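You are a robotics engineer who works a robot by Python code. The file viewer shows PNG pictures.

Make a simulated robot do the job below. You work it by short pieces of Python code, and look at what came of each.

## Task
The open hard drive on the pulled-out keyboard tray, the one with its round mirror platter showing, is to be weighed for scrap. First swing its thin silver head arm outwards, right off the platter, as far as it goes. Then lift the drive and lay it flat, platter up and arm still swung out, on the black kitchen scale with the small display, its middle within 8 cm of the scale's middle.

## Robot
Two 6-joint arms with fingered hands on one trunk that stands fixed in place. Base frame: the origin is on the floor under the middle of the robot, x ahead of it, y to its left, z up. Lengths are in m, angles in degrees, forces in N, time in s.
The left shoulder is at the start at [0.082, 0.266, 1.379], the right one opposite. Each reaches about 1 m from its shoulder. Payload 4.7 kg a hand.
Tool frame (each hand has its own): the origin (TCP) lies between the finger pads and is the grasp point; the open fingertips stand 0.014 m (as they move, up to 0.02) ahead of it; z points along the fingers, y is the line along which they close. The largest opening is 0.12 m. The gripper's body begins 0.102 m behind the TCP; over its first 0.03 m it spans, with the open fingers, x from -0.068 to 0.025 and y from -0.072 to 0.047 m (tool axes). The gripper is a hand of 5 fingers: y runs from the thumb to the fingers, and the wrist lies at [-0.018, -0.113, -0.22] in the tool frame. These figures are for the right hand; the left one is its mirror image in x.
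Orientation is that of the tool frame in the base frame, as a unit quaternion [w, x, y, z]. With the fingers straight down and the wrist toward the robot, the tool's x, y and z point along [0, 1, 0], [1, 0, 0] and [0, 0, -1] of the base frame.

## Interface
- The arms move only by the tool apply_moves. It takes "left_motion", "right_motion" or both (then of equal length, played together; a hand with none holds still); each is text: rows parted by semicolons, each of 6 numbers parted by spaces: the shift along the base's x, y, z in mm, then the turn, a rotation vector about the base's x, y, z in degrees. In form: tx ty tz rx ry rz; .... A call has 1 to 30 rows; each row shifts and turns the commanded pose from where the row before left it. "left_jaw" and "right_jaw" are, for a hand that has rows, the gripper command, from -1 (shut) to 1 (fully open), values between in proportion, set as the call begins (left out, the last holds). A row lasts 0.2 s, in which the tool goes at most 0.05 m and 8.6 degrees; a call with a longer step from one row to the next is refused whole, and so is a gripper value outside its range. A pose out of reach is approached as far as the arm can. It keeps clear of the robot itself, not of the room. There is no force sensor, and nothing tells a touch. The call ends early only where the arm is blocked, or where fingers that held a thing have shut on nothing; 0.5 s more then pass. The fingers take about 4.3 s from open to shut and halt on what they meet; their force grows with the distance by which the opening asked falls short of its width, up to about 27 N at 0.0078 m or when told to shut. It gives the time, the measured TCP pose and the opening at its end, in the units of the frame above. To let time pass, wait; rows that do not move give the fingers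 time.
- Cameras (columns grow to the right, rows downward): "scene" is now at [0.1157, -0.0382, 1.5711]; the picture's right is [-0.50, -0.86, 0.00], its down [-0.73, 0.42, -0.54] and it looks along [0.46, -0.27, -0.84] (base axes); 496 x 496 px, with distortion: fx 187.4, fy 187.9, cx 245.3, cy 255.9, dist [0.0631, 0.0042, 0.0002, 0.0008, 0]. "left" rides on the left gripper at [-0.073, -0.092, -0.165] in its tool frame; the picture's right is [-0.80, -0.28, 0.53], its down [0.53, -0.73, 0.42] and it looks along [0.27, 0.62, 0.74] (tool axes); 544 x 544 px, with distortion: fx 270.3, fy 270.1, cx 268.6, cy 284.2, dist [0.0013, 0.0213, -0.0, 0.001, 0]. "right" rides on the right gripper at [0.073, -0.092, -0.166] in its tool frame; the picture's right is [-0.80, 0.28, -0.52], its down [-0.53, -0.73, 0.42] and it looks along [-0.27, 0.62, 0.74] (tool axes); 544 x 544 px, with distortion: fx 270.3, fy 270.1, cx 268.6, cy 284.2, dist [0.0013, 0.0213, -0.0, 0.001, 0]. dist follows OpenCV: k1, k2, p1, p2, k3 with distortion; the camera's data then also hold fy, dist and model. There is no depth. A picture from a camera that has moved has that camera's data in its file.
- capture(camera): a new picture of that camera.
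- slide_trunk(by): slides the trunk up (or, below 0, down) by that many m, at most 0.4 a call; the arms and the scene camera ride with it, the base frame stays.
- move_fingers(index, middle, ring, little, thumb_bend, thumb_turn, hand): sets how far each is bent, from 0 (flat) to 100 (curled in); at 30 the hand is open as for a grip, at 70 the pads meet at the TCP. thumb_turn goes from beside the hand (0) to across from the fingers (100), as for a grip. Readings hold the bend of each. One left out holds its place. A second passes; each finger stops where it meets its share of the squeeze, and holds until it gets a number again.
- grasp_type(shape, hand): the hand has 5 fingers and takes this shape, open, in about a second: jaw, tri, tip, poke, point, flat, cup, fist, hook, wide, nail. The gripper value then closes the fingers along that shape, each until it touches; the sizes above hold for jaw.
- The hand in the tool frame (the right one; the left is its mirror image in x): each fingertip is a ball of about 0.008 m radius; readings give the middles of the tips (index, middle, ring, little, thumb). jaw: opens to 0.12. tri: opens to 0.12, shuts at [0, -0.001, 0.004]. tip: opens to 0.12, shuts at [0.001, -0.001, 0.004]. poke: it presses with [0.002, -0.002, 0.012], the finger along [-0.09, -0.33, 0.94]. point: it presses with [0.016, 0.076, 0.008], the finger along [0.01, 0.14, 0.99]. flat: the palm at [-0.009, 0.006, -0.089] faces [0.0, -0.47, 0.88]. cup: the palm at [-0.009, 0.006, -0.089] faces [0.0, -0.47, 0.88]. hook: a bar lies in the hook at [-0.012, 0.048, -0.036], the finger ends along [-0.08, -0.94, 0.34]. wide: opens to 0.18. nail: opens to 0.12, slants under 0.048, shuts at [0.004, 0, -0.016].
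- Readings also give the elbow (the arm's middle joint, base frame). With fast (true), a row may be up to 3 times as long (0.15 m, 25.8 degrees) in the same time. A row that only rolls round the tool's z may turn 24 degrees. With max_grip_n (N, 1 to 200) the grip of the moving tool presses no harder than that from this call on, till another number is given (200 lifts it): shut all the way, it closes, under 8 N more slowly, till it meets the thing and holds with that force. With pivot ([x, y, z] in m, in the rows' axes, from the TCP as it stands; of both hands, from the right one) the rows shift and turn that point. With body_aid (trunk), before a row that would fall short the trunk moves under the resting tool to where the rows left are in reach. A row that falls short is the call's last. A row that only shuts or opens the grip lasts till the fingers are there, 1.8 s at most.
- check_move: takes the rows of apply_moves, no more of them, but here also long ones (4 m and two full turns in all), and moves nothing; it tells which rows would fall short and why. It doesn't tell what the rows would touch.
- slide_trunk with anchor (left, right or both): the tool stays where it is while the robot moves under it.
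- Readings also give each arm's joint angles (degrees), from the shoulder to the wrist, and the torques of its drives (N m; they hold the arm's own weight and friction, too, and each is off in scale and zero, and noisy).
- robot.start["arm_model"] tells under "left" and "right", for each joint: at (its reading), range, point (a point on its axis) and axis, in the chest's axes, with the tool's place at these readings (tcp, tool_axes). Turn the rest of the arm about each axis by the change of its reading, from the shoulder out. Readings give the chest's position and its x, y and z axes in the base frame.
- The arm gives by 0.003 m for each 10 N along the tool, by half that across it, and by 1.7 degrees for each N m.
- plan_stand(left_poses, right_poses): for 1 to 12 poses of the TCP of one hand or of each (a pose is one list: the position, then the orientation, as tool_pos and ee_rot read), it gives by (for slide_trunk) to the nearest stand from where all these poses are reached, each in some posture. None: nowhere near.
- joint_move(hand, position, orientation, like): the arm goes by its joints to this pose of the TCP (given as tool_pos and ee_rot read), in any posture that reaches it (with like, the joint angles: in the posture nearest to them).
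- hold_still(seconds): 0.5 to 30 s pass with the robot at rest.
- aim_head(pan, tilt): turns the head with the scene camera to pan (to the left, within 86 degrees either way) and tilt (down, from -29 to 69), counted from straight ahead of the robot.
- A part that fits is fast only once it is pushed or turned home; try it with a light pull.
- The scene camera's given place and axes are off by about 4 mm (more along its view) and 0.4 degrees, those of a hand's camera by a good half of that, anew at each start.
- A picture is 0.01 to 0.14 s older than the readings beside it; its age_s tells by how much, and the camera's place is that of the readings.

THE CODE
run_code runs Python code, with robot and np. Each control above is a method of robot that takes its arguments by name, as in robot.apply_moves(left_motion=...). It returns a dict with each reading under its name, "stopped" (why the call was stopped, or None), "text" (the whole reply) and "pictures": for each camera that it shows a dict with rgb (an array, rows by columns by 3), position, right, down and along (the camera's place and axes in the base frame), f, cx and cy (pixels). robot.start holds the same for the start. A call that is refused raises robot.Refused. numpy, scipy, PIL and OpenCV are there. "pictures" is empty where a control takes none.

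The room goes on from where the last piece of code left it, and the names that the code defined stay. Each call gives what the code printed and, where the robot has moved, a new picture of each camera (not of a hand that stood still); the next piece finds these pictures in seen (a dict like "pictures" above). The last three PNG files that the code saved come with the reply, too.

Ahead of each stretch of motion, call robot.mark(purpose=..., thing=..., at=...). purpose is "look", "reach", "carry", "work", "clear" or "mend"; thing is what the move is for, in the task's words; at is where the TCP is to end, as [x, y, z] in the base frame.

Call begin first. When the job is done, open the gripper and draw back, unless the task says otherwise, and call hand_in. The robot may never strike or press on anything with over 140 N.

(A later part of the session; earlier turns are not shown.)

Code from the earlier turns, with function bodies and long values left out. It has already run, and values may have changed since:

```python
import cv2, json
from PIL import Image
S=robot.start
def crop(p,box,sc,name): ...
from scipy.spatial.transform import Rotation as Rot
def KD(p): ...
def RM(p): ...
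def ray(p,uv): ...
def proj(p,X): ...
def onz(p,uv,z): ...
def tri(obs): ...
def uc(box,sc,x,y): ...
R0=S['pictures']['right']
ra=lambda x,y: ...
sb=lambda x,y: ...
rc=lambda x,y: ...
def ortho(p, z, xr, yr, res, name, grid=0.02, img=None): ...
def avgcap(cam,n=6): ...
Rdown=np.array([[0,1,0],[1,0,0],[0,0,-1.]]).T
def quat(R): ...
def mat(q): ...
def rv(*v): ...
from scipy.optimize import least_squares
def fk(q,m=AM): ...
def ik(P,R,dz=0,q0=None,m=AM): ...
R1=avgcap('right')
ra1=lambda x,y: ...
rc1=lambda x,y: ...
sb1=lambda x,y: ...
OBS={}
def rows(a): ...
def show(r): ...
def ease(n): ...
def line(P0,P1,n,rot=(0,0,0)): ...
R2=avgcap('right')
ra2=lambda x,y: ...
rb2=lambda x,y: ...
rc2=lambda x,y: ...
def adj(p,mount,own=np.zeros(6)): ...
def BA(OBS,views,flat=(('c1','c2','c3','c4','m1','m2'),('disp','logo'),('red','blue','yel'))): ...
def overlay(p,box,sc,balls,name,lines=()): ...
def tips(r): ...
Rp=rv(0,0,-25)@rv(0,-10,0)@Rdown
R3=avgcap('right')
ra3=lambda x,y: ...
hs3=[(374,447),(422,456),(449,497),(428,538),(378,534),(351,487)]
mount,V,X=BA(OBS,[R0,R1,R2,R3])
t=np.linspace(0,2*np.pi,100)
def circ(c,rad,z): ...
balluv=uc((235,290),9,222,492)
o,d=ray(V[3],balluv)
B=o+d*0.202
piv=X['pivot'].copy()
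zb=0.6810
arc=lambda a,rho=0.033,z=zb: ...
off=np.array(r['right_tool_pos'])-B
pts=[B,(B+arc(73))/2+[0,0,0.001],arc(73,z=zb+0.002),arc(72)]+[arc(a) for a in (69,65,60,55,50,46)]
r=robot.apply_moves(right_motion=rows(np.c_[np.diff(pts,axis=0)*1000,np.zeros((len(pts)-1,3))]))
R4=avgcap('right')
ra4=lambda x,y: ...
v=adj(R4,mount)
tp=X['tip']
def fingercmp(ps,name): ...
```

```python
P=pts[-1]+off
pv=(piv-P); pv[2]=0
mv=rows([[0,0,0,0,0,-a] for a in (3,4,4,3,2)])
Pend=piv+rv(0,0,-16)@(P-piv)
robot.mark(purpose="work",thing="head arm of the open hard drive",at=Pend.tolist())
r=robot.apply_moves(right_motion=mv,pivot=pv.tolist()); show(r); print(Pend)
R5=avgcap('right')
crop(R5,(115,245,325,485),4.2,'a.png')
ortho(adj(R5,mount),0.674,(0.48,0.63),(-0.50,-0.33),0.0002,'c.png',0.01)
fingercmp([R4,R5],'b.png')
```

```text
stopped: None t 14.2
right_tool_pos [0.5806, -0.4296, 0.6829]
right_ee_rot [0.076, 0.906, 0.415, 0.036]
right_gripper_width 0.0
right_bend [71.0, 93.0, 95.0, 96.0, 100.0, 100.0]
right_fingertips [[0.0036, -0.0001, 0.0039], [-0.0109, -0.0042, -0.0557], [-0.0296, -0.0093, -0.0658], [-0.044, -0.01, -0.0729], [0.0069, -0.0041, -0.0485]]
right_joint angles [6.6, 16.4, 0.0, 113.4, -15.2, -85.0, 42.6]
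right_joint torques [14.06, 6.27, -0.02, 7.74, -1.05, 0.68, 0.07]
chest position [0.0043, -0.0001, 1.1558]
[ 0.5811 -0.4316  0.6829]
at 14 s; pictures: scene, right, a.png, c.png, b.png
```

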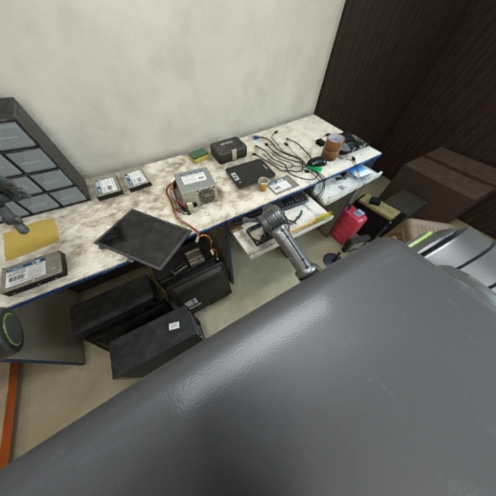

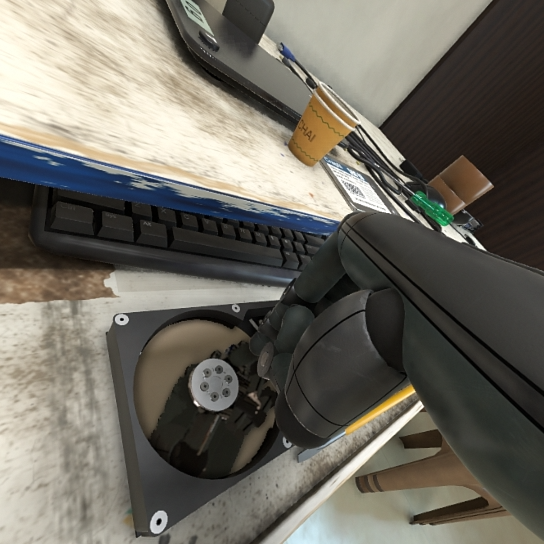

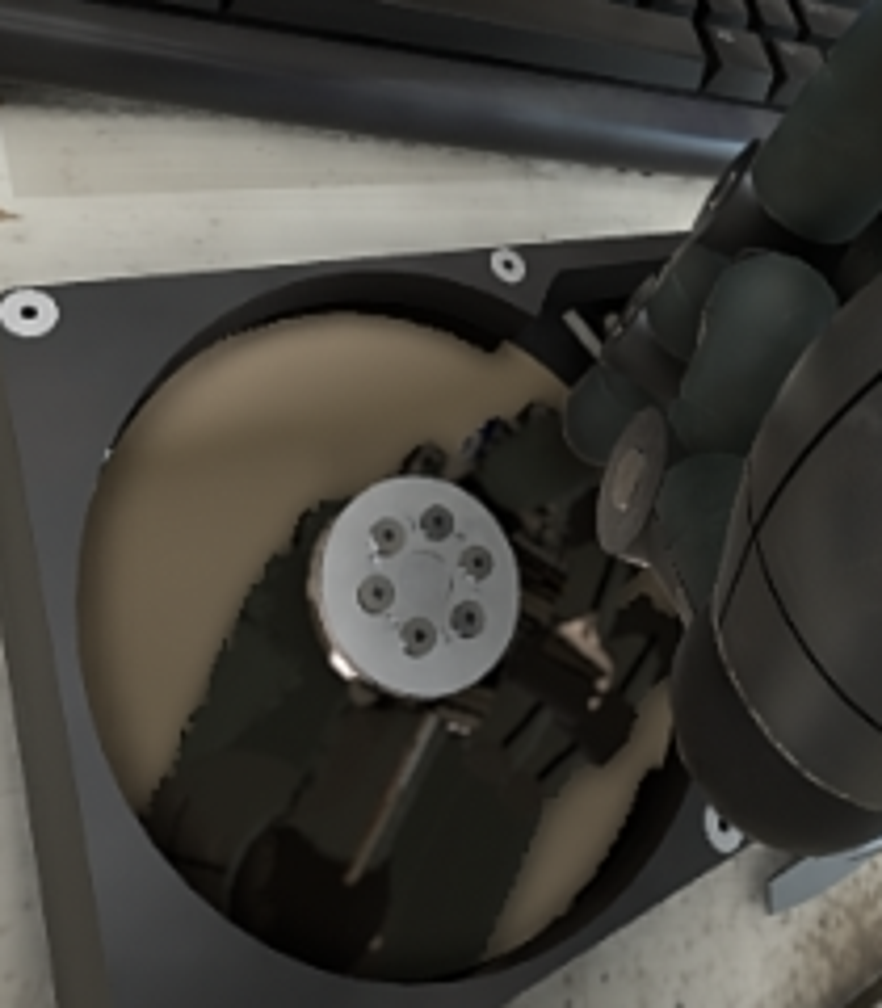

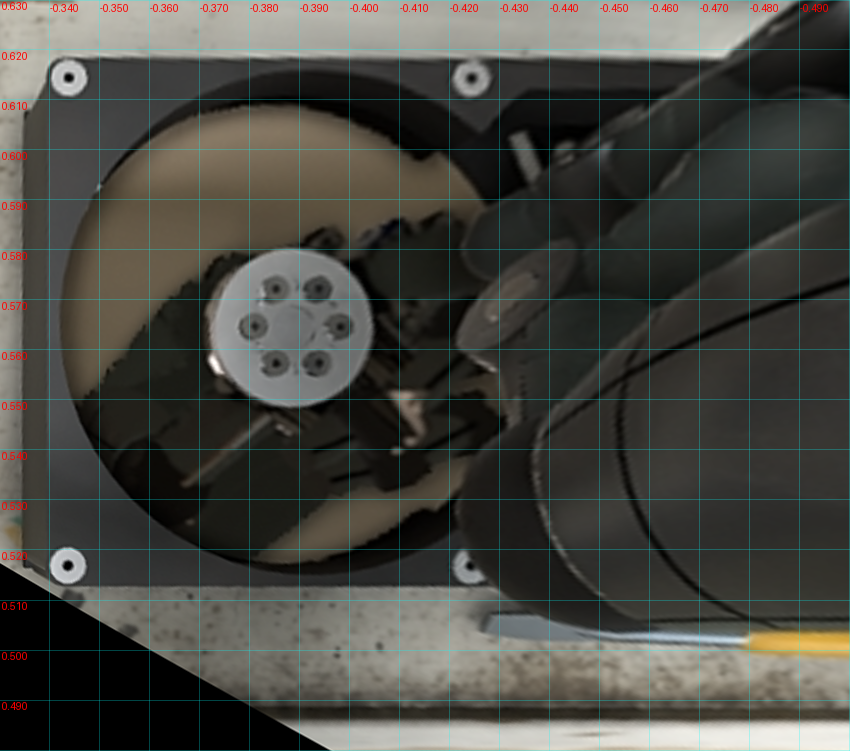

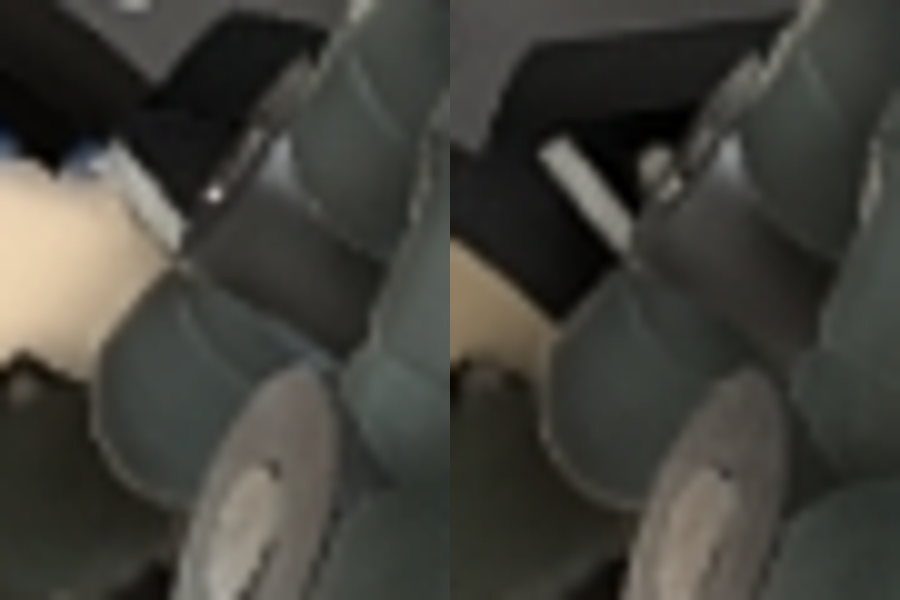

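```python
def darkc(p,uv,rad=2.2):
    g=cv2.GaussianBlur(cv2.resize(p['rgb'].astype(np.float32).mean(2),None,fx=4,fy=4,interpolation=cv2.INTER_CUBIC),(0,0),2)
    dog=cv2.GaussianBlur(g,(0,0),9)-g
    c=((np.array(uv)+.5)*4-.5).round().astype(int); w=int(rad*4)
    sub=dog[c[1]-w:c[1]+w+1,c[0]-w:c[0]+w+1]; i,j=np.unravel_index(sub.argmax(),sub.shape)
    return (np.array([c[0]-w+j,c[1]-w+i])+.5)/4-.5
def register(p,obs):
    def f(o): 
        v=adj(p,mount,o); return np.concatenate([(proj(v,X[n])[0]-u)/0.2 for n,u in obs]+[o[:3]/0.005,o[3:]/np.radians([0.3,0.3,2])])
    s=least_squares(f,np.zeros(6),x_scale=0.001); return adj(p,mount,s.x),s
def armang(v,uv):
    tp=onz(v,uv,0.674); return np.degrees(np.arctan2(*(tp-piv)[[1,0]])).round(1),np.linalg.norm((tp-piv)[:2]).round(4)
ra5=lambda x,y:uc((115,245),4.2,x,y)
v4,s=register(R4,[('c1',ra4(159,202)),('c2',ra4(84,961)),('m1',ra4(617,299)),('m2',ra4(710,887))]); print(s.x,s.cost,armang(v4,ra4(611,385)))
v5,s=register(R5,[('c1',ra5(29,312)),('c2',darkc(R5,(158,521))),('m1',ra5(507,265)),('m2',ra5(723,825))]); print(s.x,s.cost,armang(v5,ra5(568,314)))
P=Pend; pv=(piv-P); pv[2]=0
Pend=piv+rv(0,0,-7)@(P-piv)
robot.mark(purpose="work",thing="head arm of the open hard drive",at=Pend.tolist())
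r=robot.apply_moves(right_motion=rows([[0,0,0,0,0,-a] for a in (2.5,2.5,2)]),pivot=pv.tolist()); show(r); print(Pend)
R6=avgcap('right')
crop(R6,(95,295,315,544),4,'a.png')
ortho(adj(R6,mount),0.674,(0.48,0.63),(-0.50,-0.33),0.0002,'c.png',0.01)
fingercmp([R5,R6],'b.png')
```

```text
[ 0.0001 -0.0011  0.0011  0.0021  0.0009 -0.0001] 1.7736748486927663 (np.float64(28.4), np.float64(0.0522))
[ 0.0001 -0.0009  0.0006 -0.003   0.0069  0.0003] 10.61698761046662 (np.float64(12.2), np.float64(0.0524))
stopped: None t 15.4
right_tool_pos [0.5814, -0.4333, 0.6823]
right_ee_rot [0.082, 0.929, 0.358, 0.03]
right_gripper_width 0.0
right_bend [71.0, 93.0, 95.0, 96.0, 100.0, 100.0]
right_fingertips [[0.0029, -0.0015, 0.0037], [-0.0109, -0.0042, -0.0557], [-0.0296, -0.0093, -0.0658], [-0.044, -0.01, -0.0729], [0.0067, -0.0031, -0.0492]]
right_joint angles [8.3, 14.4, 0.0, 111.7, -21.0, -88.4, 46.9]
right_joint torques [14.43, 5.89, 0.35, 7.36, -1.57, 0.63, -0.02]
chest position [0.0044, 0.0003, 1.1558]
[ 0.5827 -0.4353  0.6829]
at 15 s; pictures: scene, right, a.png, c.png, b.png
```

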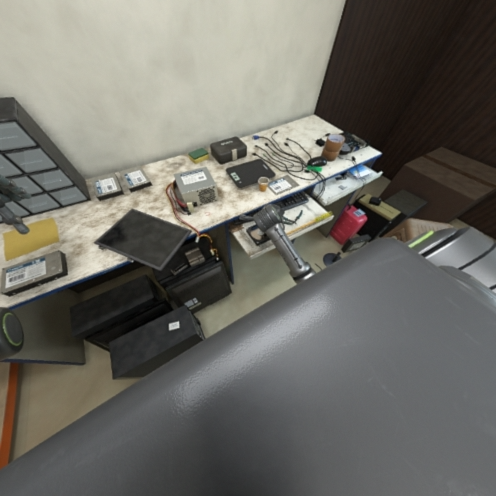

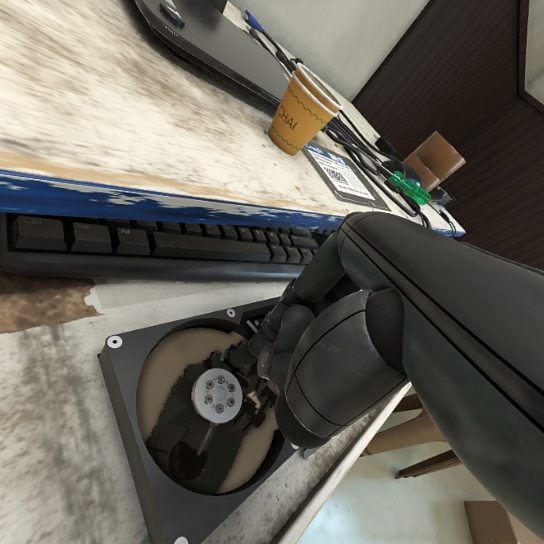

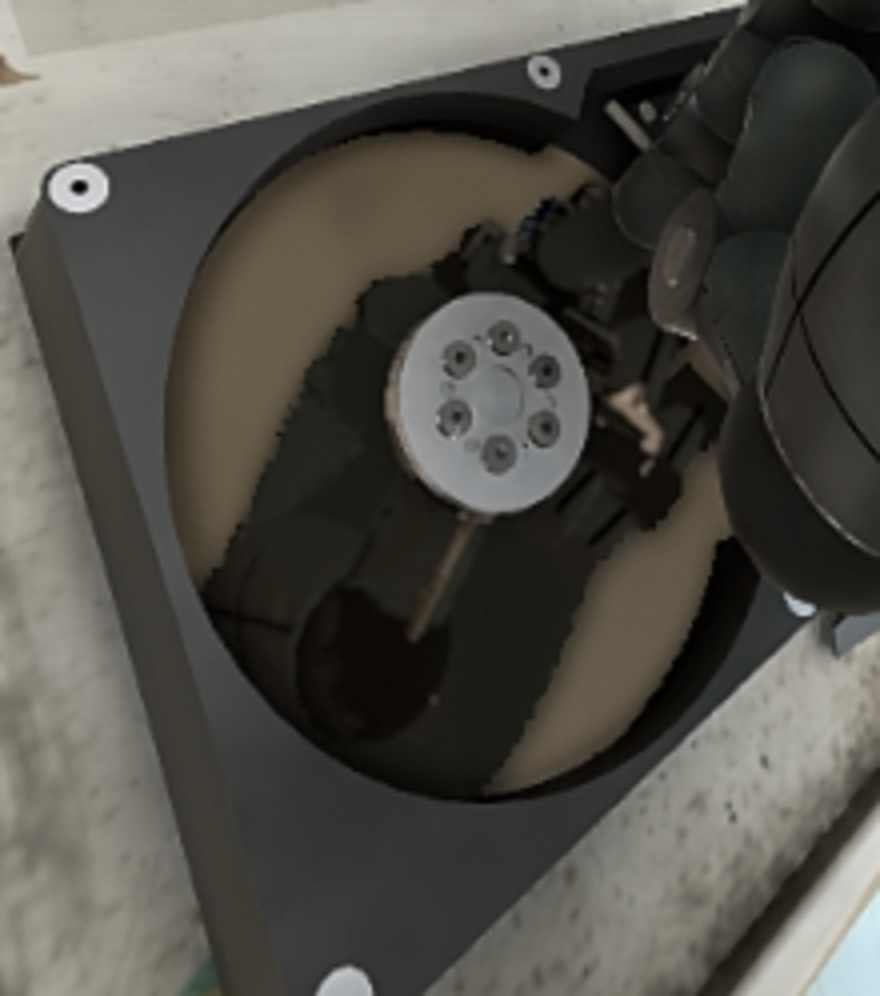

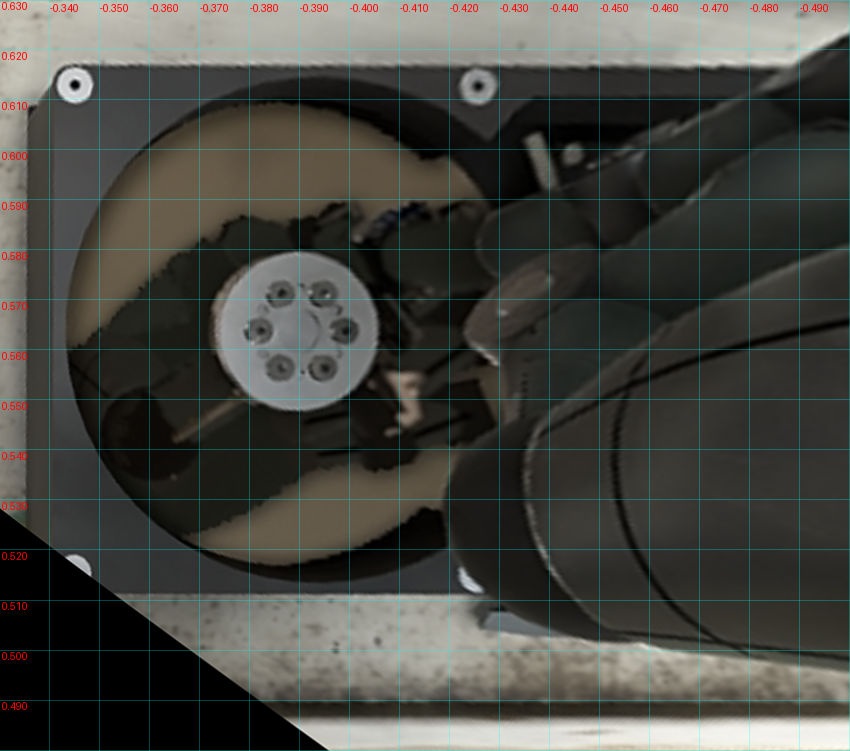

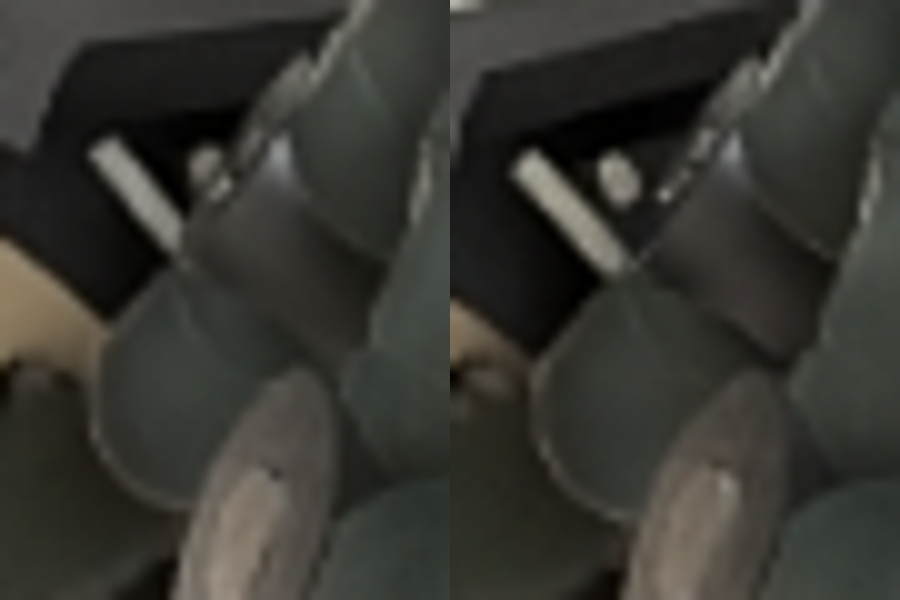

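```python
ra6=lambda x,y:uc((95,295),4,x,y)
h5=ra5(*np.mean([(388,536),(437,522),(477,563),(468,619),(419,636),(377,594)],0)); h6=ra6(*np.mean([(459,358),(504,338),(545,371),(545,428),(499,453),(456,417)],0))
v5,s=register(R5,[('c1',ra5(29,312)),('hub',h5),('m1',ra5(507,265))]); print(s.x,s.cost,armang(v5,uc((240,305),10,100,143)))
v6,s=register(R6,[('c1',ra6(79,187)),('hub',h6),('m1',ra6(544,72))]); print(s.x,s.cost,armang(v6,uc((240,305),10,523-450,157)))
for xr,yr in [((0.492,0.508),(-0.415,-0.375)),((0.635,0.66),(-0.36,-0.325))]:
    A=[np.array(ortho(v,0.6585,xr,yr,0.0002,None,0)).astype(np.float32).mean(2) for v in (v5,v6)]
    m=cv2.matchTemplate(A[1],A[0][20:-20,20:-20],cv2.TM_CCOEFF_NORMED); i,j=np.unravel_index(m.argmax(),m.shape)
    print('drive slid (mm) x,y',(i-20)*0.2,(j-20)*0.2,m.max())
im=Image.new('RGB',(1000,600))
for i,v in enumerate((v5,v6)): im.paste(ortho(v,0.674,(0.56,0.62),(-0.46,-0.41),0.0001,None,0.01),(500*i,0))
im.save('a.png')
```

```text
[-0.0011 -0.0007  0.001  -0.002   0.001   0.0013] 0.41258053475320783 (np.float64(12.1), np.float64(0.0529))
[-0.0008 -0.0001  0.001   0.0002 -0.0005  0.0043] 0.10149658227534368 (np.float64(9.8), np.float64(0.053))
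drive slid (mm) x,y -0.2 -1.0 0.8909721
drive slid (mm) x,y 0.2 -1.8 0.99817014
at 15 s; pictures: a.png
```

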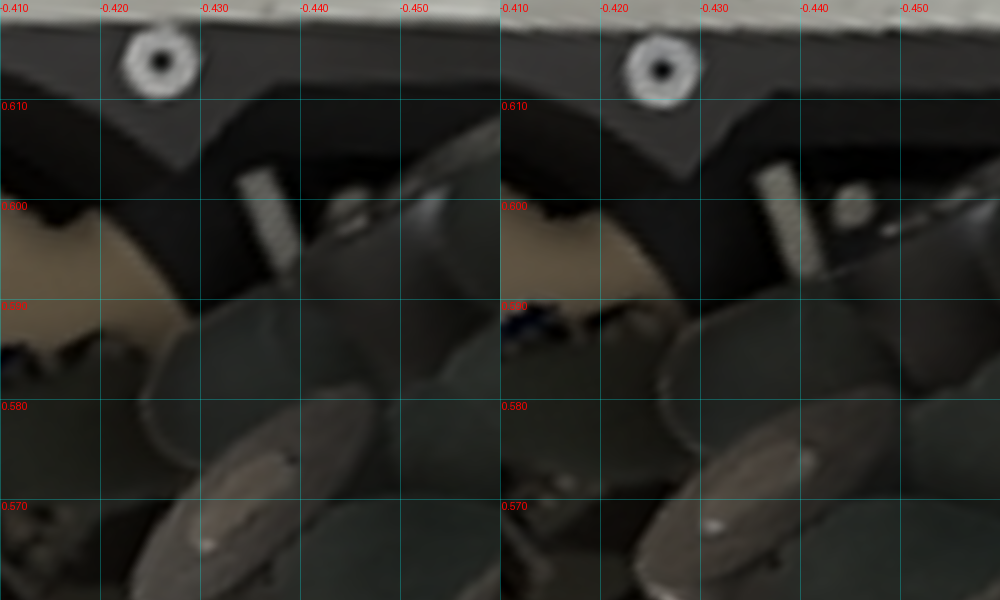

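```python
VV=V+[adj(R4,mount),adj(R5,mount),adj(R6,mount)]
for v in VV: print(v['position'])
a=[ortho(v,0.6585,(0.46,0.52),(-0.44,-0.36),0.0002,None,0.01) for v in (VV[0],VV[1],VV[2],VV[4],VV[5],VV[6])]
im=Image.new('RGB',(a[0].width*2,a[0].height*3))
for i,b in enumerate(a): im.paste(b,((i%2)*b.width,(i//2)*b.height))
im.save('a.png')
a=[ortho(v,0.6585,(0.62,0.74),(-0.48,-0.32),0.0004,None,0.02) for v in (VV[0],VV[1],VV[2],VV[4],VV[5],VV[6])]
im=Image.new('RGB',(a[0].width*2,a[0].height*3))
for i,b in enumerate(a): im.paste(b,((i%2)*b.width,(i//2)*b.height))
im.save('b.png')
```

```text
[ 0.3224 -0.5384  1.1795]
[ 0.3215 -0.5383  0.9597]
[ 0.4721 -0.3399  0.8909]
[ 0.4828 -0.3053  0.8431]
[ 0.4981 -0.3083  0.8292]
[ 0.5389 -0.3     0.8296]
[ 0.5559 -0.2984  0.8286]
at 15 s; pictures: a.png, b.png
```

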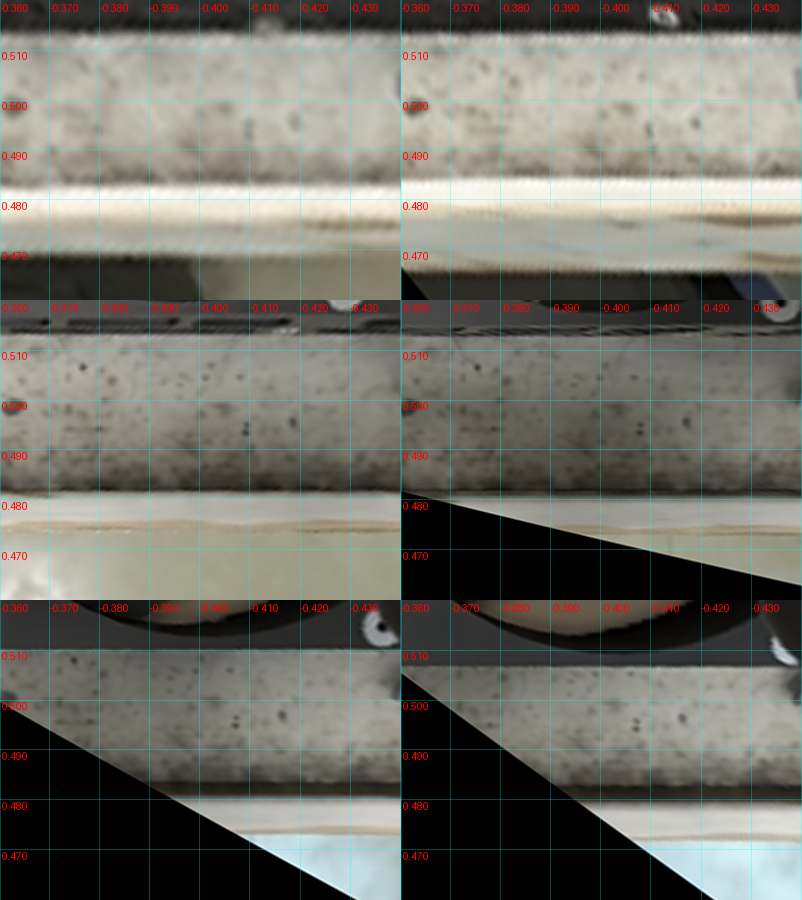

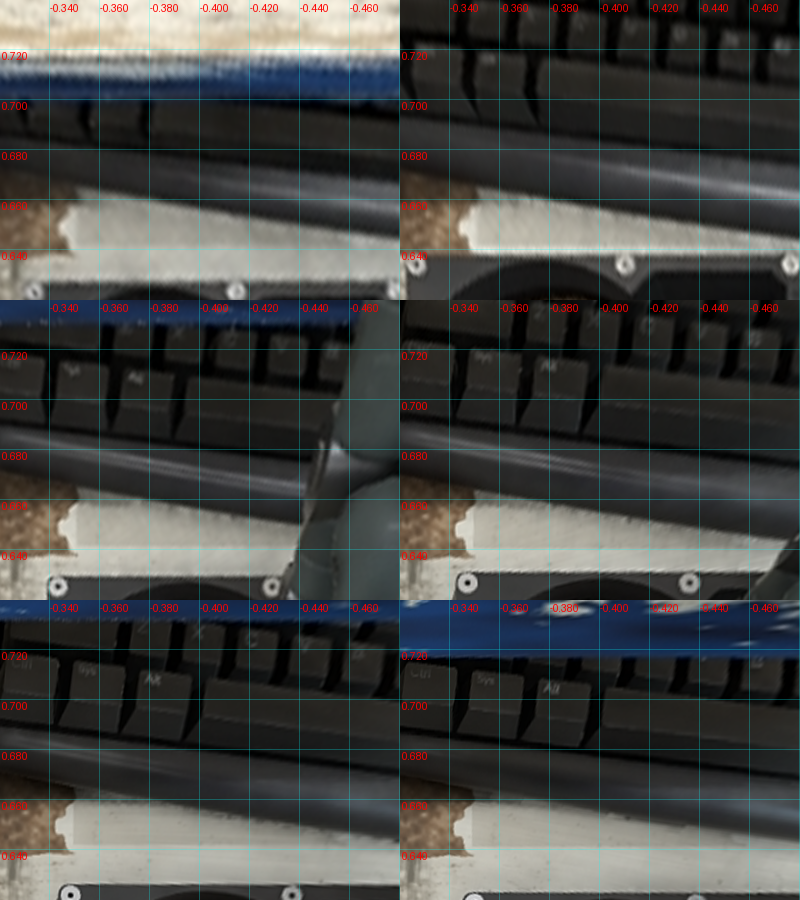

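```python
cmdR=rv(0,0,-23)@Rp
P0=np.array(r['right_tool_pos']); tgt=np.array([0.552,-0.406,0.716])
Rg=rv(0,-3,0)@Rdown
rot=np.degrees(Rot.from_matrix(Rg@cmdR.T).as_rotvec())
first=np.array([[-0.7,3,1.5,0,0,0],[-1,3,6,0,0,0]])
w=np.array([2.5,4,5,5,5,5,4,2.5,1]);w=w/w.sum(); wz=np.array([5,5,4,3,2,1.5,1,.5,.2]);wz=wz/wz.sum()
D=(tgt-P0)*1000-first[:,:3].sum(0)
mv=np.r_[first,np.c_[w*D[0],w*D[1],wz*D[2],np.outer(w,rot)]]
robot.mark(purpose="reach",thing="open hard drive",at=tgt.tolist())
r=robot.apply_moves(right_motion=rows(mv)); show(r); cmdR=Rg
if not r['stopped']:
    r=robot.grasp_type(shape="jaw",hand="right"); show(r)
R7=avgcap('right')
crop(R7,(115,250,335,490),4,'a.png')
ortho(adj(R7,mount),0.674,(0.48,0.64),(-0.50,-0.33),0.0002,'c.png',0.01)
```

```text
stopped: None t 18.0
right_tool_pos [0.5538, -0.4078, 0.7155]
right_ee_rot [0.02, 0.707, 0.706, 0.018]
right_gripper_width 0.0
right_bend [71.0, 93.0, 95.0, 96.0, 100.0, 100.0]
right_fingertips [[0.0031, 0.0006, 0.0047], [-0.0109, -0.0042, -0.0557], [-0.0296, -0.0093, -0.0658], [-0.044, -0.01, -0.0729], [0.0067, -0.0031, -0.0492]]
right_joint angles [4.1, 33.8, 0.0, 119.1, 26.3, -79.1, 17.0]
right_joint torques [12.55, 11.51, 0.59, 7.02, -0.31, 1.13, 0.09]
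chest position [0.0043, -0.0012, 1.1554]
stopped: None t 18.9
right_tool_pos [0.5538, -0.4078, 0.7153]
right_ee_rot [0.019, 0.707, 0.706, 0.019]
right_gripper_width 0.115
right_bend [31.0, 32.0, 34.0, 39.0, 31.0, 97.0]
right_fingertips [[0.0059, 0.0679, 0.0042], [-0.0135, 0.0655, 0.0056], [-0.0333, 0.0627, 0.0009], [-0.0518, 0.0568, -0.0164], [-0.0002, -0.0668, 0.0029]]
right_joint angles [4.0, 33.8, 0.0, 119.0, 26.4, -78.9, 17.1]
right_joint torques [13.94, 11.9, 0.17, 7.34, -0.59, 1.37, 0.1]
chest position [0.0042, -0.0012, 1.1554]
at 19 s; pictures: scene, right, a.png, c.png
```

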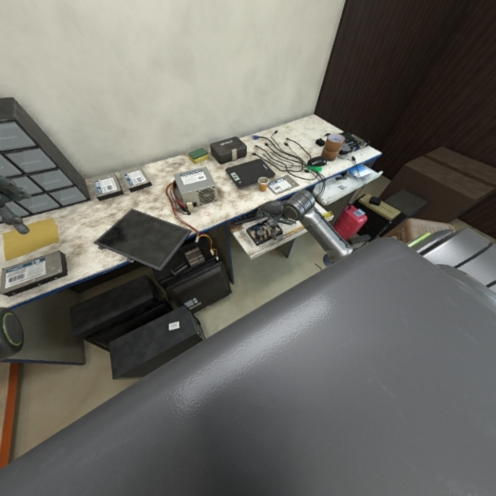

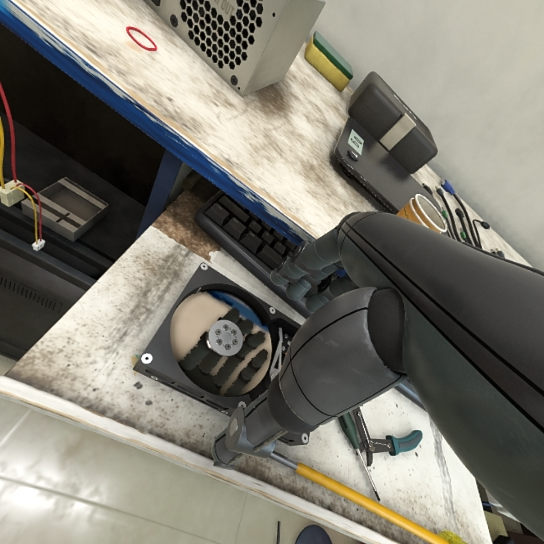

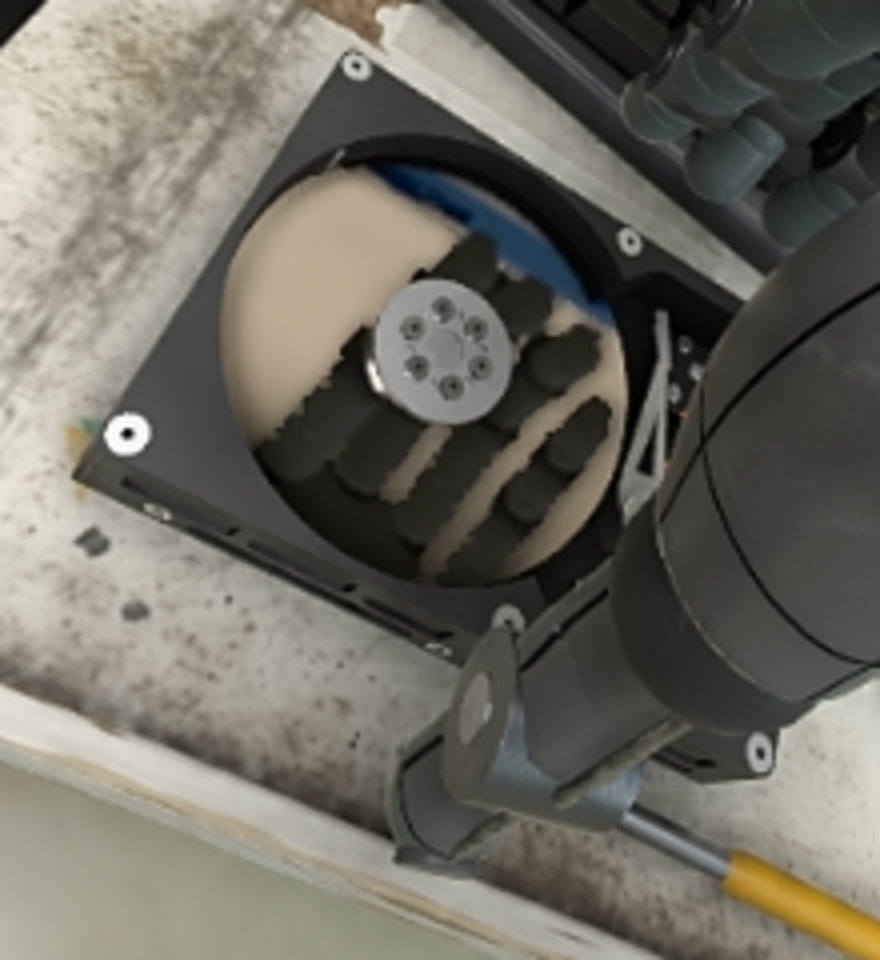

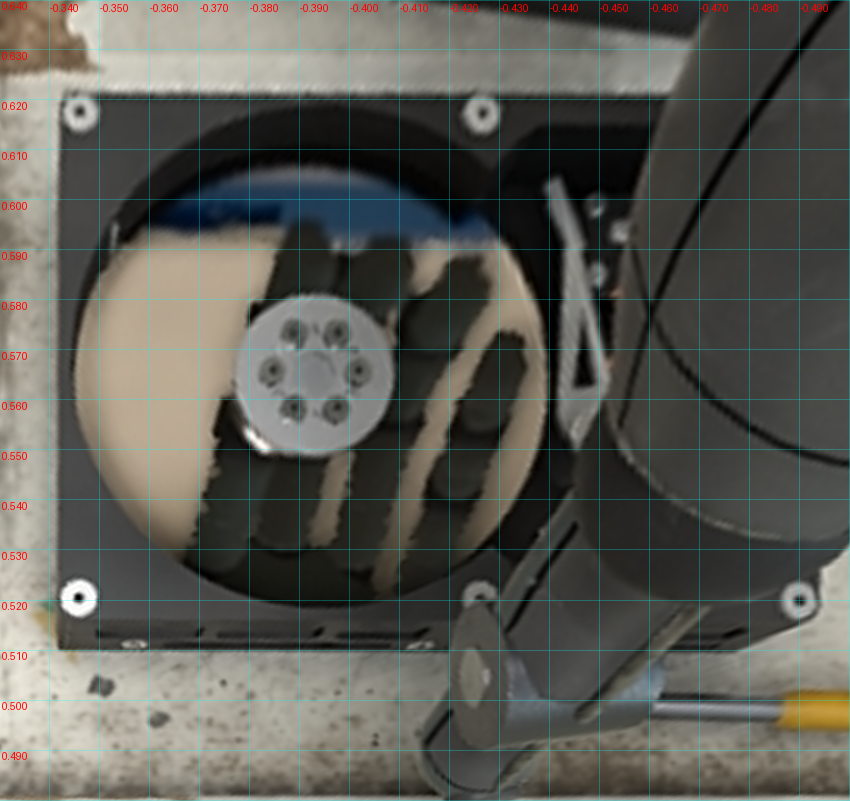

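```python
ra7=lambda x,y:uc((115,250),4,x,y)
o7=[('c1',ra7(356,66)),('c2',ra7(127,433)),('m1',ra7(630,241)),('c3',ra7(760,753)),('m2',ra7(508,622))]
v=adj(R7,mount)
for n,u in o7: print(n,onz(v,u,X[n][2]),(onz(v,u,X[n][2])-X[n])*1000)
for n,u in [('spot',ra7(93,542)),('spot2',ra7(135,611))]: print(n,(onz(v,u,X[n][2])-X[n])*1000)
v7,s=register(R7,o7); print(s.x,s.cost,armang(v7,ra7(662,312)))
tj=np.array(r['right_tool_pos'])+np.array(S['right_fingertips'])@mat(r['right_ee_rot']).T
overlay(R7,(255,205,365,325),8,[(t_,0.008) for t_ in tj],'a.png')
S7=avgcap('scene'); crop(S7,(230,180,320,260),10,'b.png')
```

```text
c1 [ 0.6112 -0.3454  0.682 ] [ 1.2012 -2.82    0.    ]
c2 [ 0.5179 -0.3451  0.682 ] [ 1.1343 -2.4735  0.    ]
m1 [ 0.611  -0.4227  0.682 ] [ 1.0489 -3.22    0.    ]
c3 [ 0.5173 -0.4837  0.682 ] [ 0.415 -2.607  0.   ]
m2 [ 0.5181 -0.4222  0.682 ] [ 1.2739 -2.4384  0.    ]
spot [ 0.5946 -1.1668  0.    ]
spot2 [ 0.614  -1.1272  0.    ]
[-0.0012  0.0014  0.0002  0.0032  0.0009  0.0056] 5.913383014000037 (np.float64(9.8), np.float64(0.0524))
at 19 s; pictures: a.png, b.png
```

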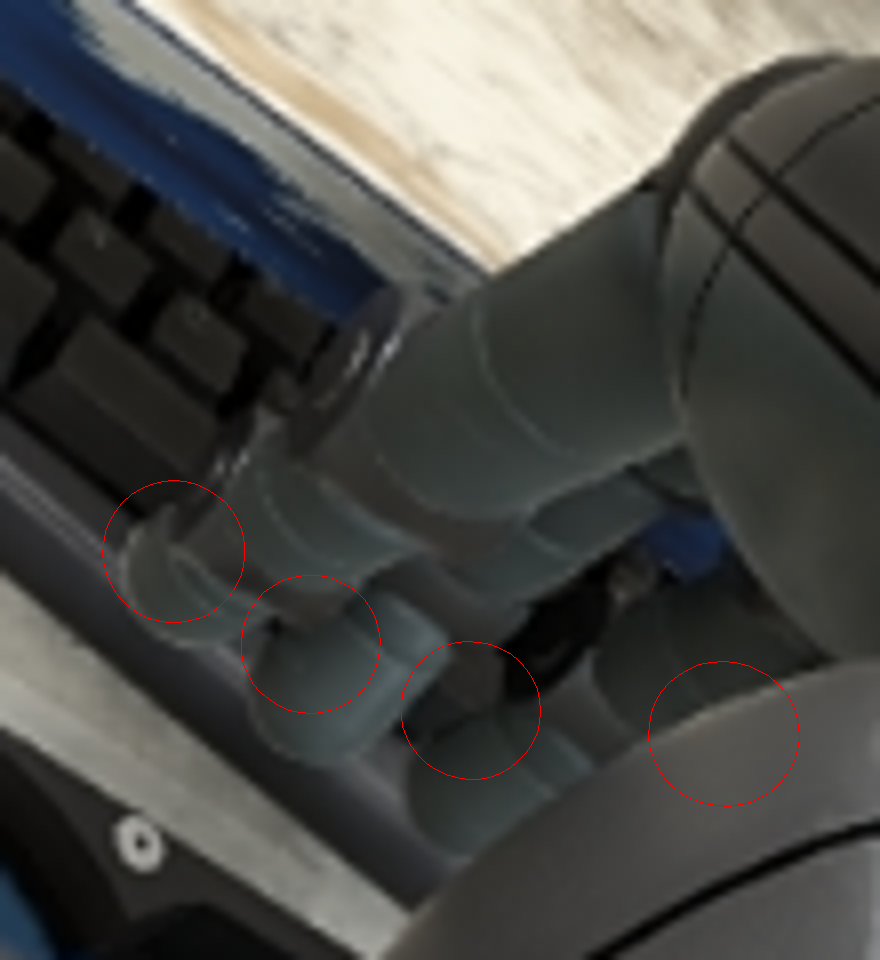

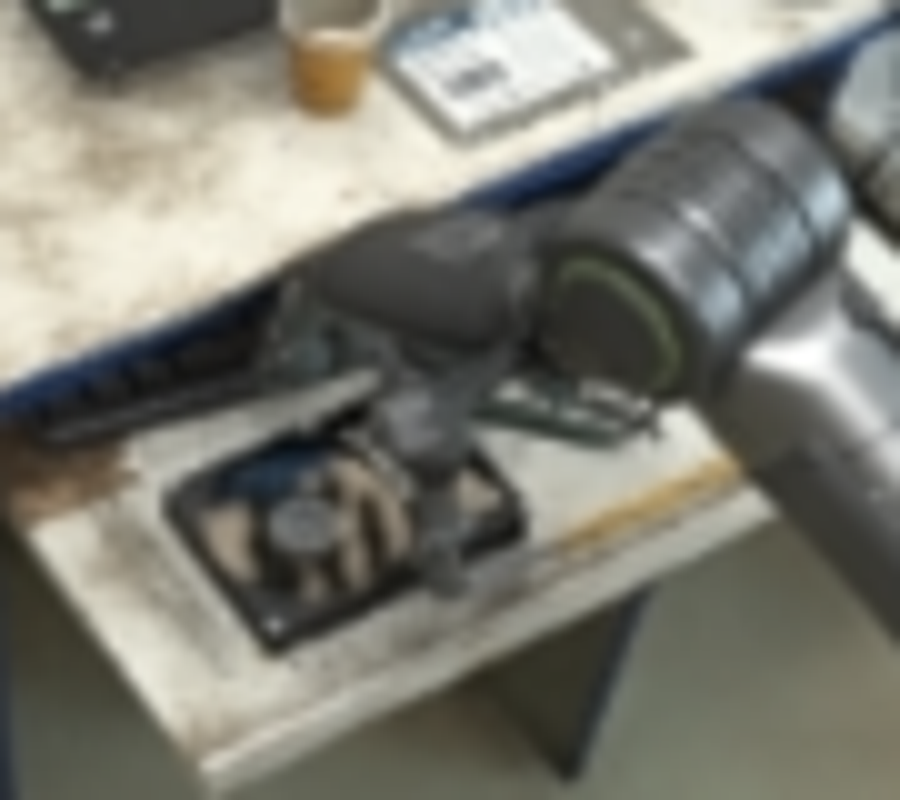

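```python
P0=np.array(r['right_tool_pos']); tgt=np.array([0.5585,-0.407,0.700])
robot.mark(purpose="reach",thing="open hard drive",at=[0.5635,-0.407,0.674])
r=robot.apply_moves(right_motion=rows(line(P0,tgt,3)),right_jaw=1); show(r)
R8=avgcap('right')
overlay(R8,(255,205,365,325),8,[(t_,0.008) for t_ in tips(r)],'a.png'); print(tips(r))
overlay(R8,(115,250,335,500),4,[(t_,0.008) for t_ in tips(r)],'b.png')
```

```text
stopped: None t 19.9
right_tool_pos [0.5575, -0.4059, 0.6999]
right_ee_rot [0.02, 0.707, 0.706, 0.018]
right_gripper_width 0.1132
right_bend [31.0, 30.0, 30.0, 33.0, 34.0, 97.0]
right_fingertips [[0.0071, 0.0687, 0.0042], [-0.0134, 0.0684, 0.005], [-0.0332, 0.0694, 0.0], [-0.0511, 0.0637, -0.0203], [0.0002, -0.0688, 0.002]]
right_joint angles [3.8, 32.0, 0.0, 116.9, 25.1, -77.2, 15.3]
right_joint torques [12.69, 11.33, 0.21, 7.09, -0.49, 1.32, 0.04]
chest position [0.0043, -0.0011, 1.1554]
[[ 0.6263 -0.3989  0.6994]
 [ 0.626  -0.4194  0.6986]
 [ 0.6268 -0.4392  0.7037]
 [ 0.6199 -0.457   0.7237]
 [ 0.4889 -0.4056  0.6942]]
at 20 s; pictures: scene, right, a.png, b.png
```

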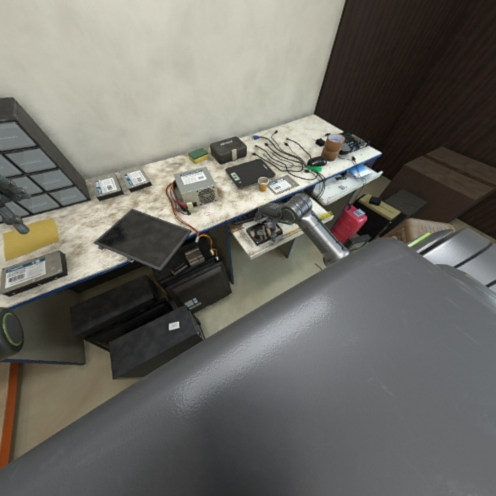

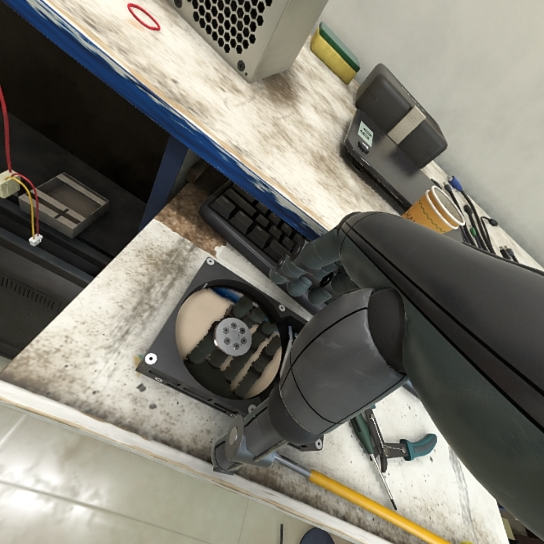

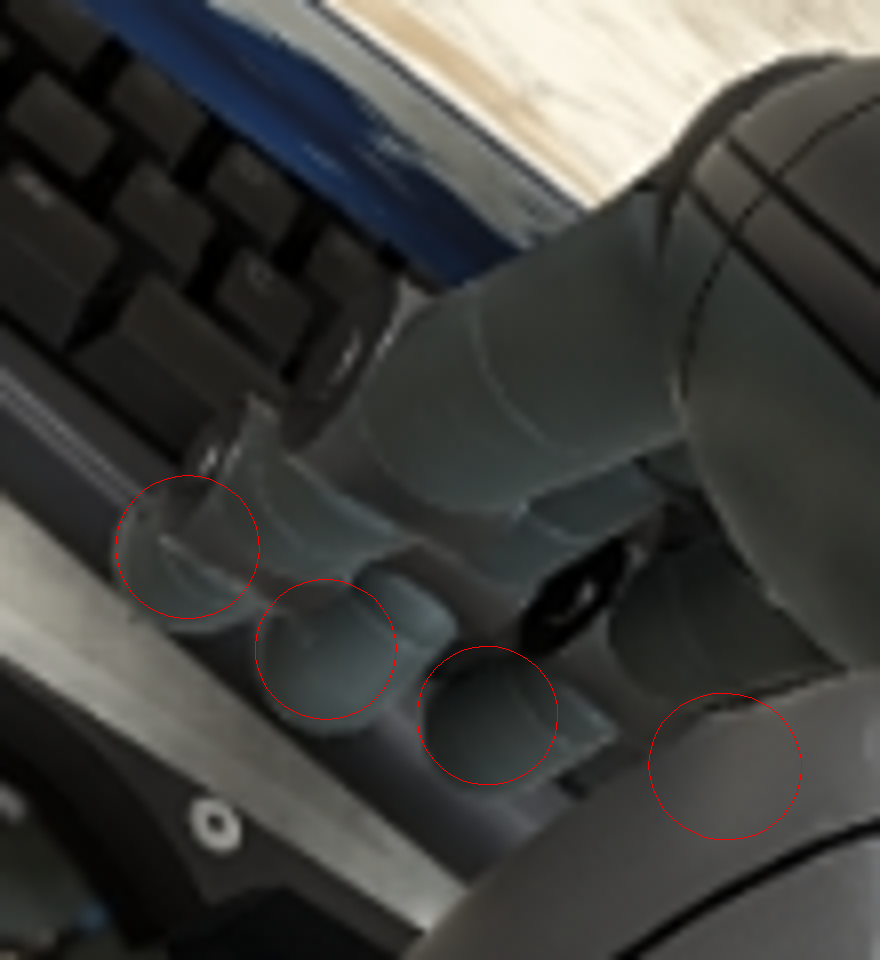

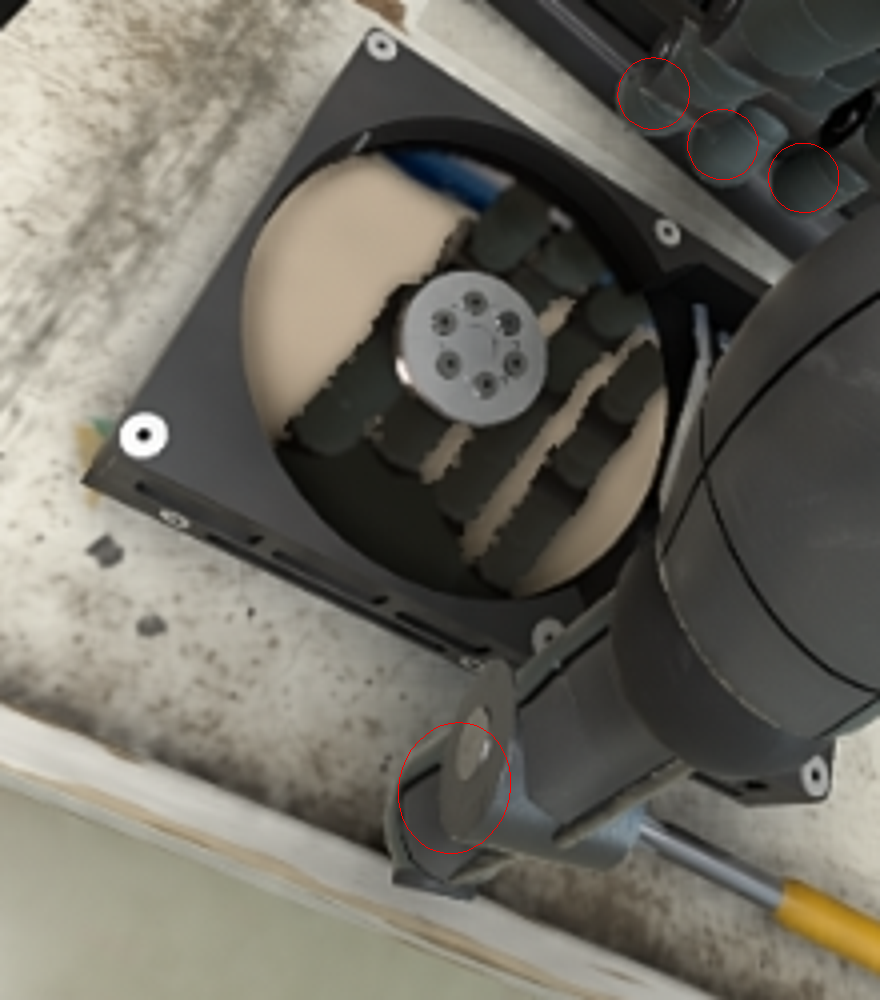

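```python
P0=np.array(r['right_tool_pos']); tgt=np.array([0.5635,-0.406,0.676])
D=(tgt-P0)*1000
wx=np.array([.3,.2,.2,.2,.1]); wz=np.array([.15,.28,.28,.2,.09]); wr=np.array([0,.15,.35,.35,.15])
mv=np.c_[wx*D[0],wx*D[1],wz*D[2],np.outer(wr,[0,3,0])]
robot.mark(purpose="reach",thing="open hard drive",at=tgt.tolist())
r=robot.apply_moves(right_motion=rows(mv)); show(r); cmdR=Rdown; print(tips(r))
R9=avgcap('right')
overlay(R9,(115,230,365,500),3.6,[(t_,0.008) for t_ in tips(r)],'b.png')
```

```text
stopped: None t 21.6
right_tool_pos [0.5631, -0.407, 0.6768]
right_ee_rot [-0.002, 0.707, 0.707, 0.002]
right_gripper_width 0.1132
right_bend [31.0, 30.0, 30.0, 32.0, 34.0, 97.0]
right_fingertips [[0.0071, 0.0687, 0.0042], [-0.0134, 0.0684, 0.005], [-0.0332, 0.0694, 0.0], [-0.0507, 0.0641, -0.0213], [0.0002, -0.0688, 0.002]]
right_joint angles [5.1, 30.2, 0.0, 112.3, 25.1, -77.6, 12.9]
right_joint torques [14.29, 10.29, 0.77, 7.93, -0.22, 1.04, 0.15]
chest position [0.0043, -0.0012, 1.1554]
[[ 0.6318 -0.3999  0.6726]
 [ 0.6315 -0.4204  0.6717]
 [ 0.6325 -0.4402  0.6766]
 [ 0.6272 -0.4578  0.6978]
 [ 0.4943 -0.4068  0.6748]]
at 22 s; pictures: scene, right, b.png
```

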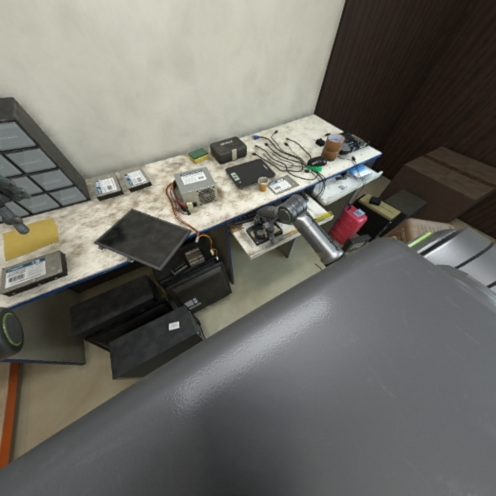

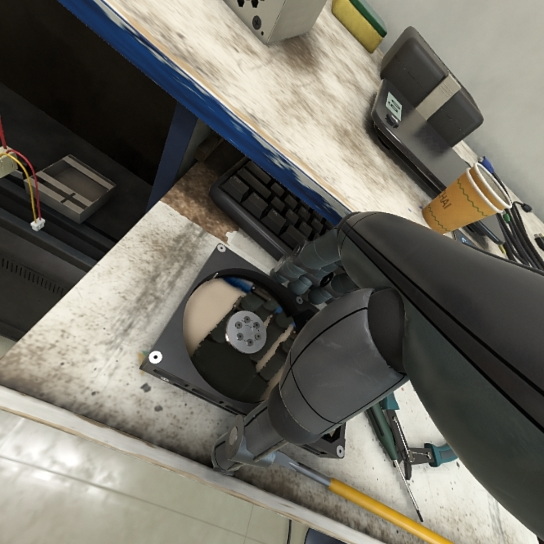

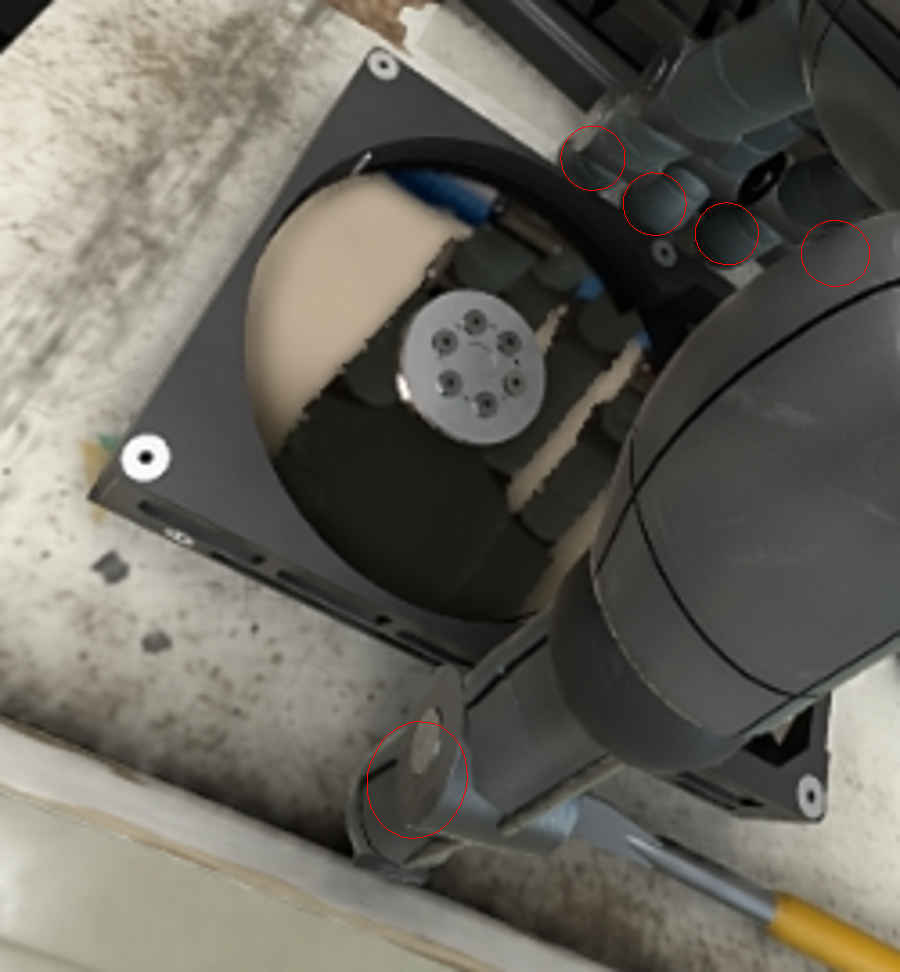

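```python
robot.mark(purpose="reach",thing="open hard drive",at=[0.5635,-0.407,0.6745])
r=robot.apply_moves(right_motion="0 0 -2 0 0 0; 0 0 0 0 0 0; 0 0 0 0 0 0; 0 0 0 0 0 0; 0 0 0 0 0 0; 0 0 0 0 0 0",right_jaw=-1); show(r); print(tips(r)); print(r['text'][-300:])
R10=avgcap('right')
overlay(R10,(115,230,365,500),3.6,[(t_,0.008) for t_ in tips(r)],'b.png')
```

```text
stopped: None t 23.8
right_tool_pos [0.5615, -0.4056, 0.6741]
right_ee_rot [-0.004, 0.707, 0.707, -0.003]
right_gripper_width 0.0935
right_bend [35.0, 35.0, 35.0, 40.0, 45.0, 99.0]
right_fingertips [[0.0068, 0.0609, 0.005], [-0.0127, 0.0606, 0.0043], [-0.0323, 0.0605, 0.0001], [-0.0509, 0.0574, -0.0173], [0.0001, -0.0512, 0.0034]]
right_joint angles [5.2, 30.0, 0.0, 112.0, 25.1, -77.8, 12.4]
right_joint torques [14.23, 9.69, 0.4, 8.58, -0.26, 1.41, 0.1]
chest position [0.0043, -0.0012, 1.1554]
[[ 0.6223 -0.3988  0.6685]
 [ 0.6221 -0.4183  0.6692]
 [ 0.622  -0.4379  0.6734]
 [ 0.6191 -0.4565  0.6908]
 [ 0.5103 -0.4055  0.6712]]
.1]
right_elbow: [0.1415, -0.4793, 0.7917]
right joints allow a turn about the tool's z of: [80.0, -110.0]
trunk travel left (down, up): [-0.632, 0.308]
chest position: [0.0043, -0.0012, 1.1554]
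chest axes: [[1.0, 0.0, -0.004], [0.0, 1.0, 0.0007], [0.004, -0.0007, 1.0]]
head pan, tilt: [-30.2, 57.3]
at 24 s; pictures: scene, right, b.png
```

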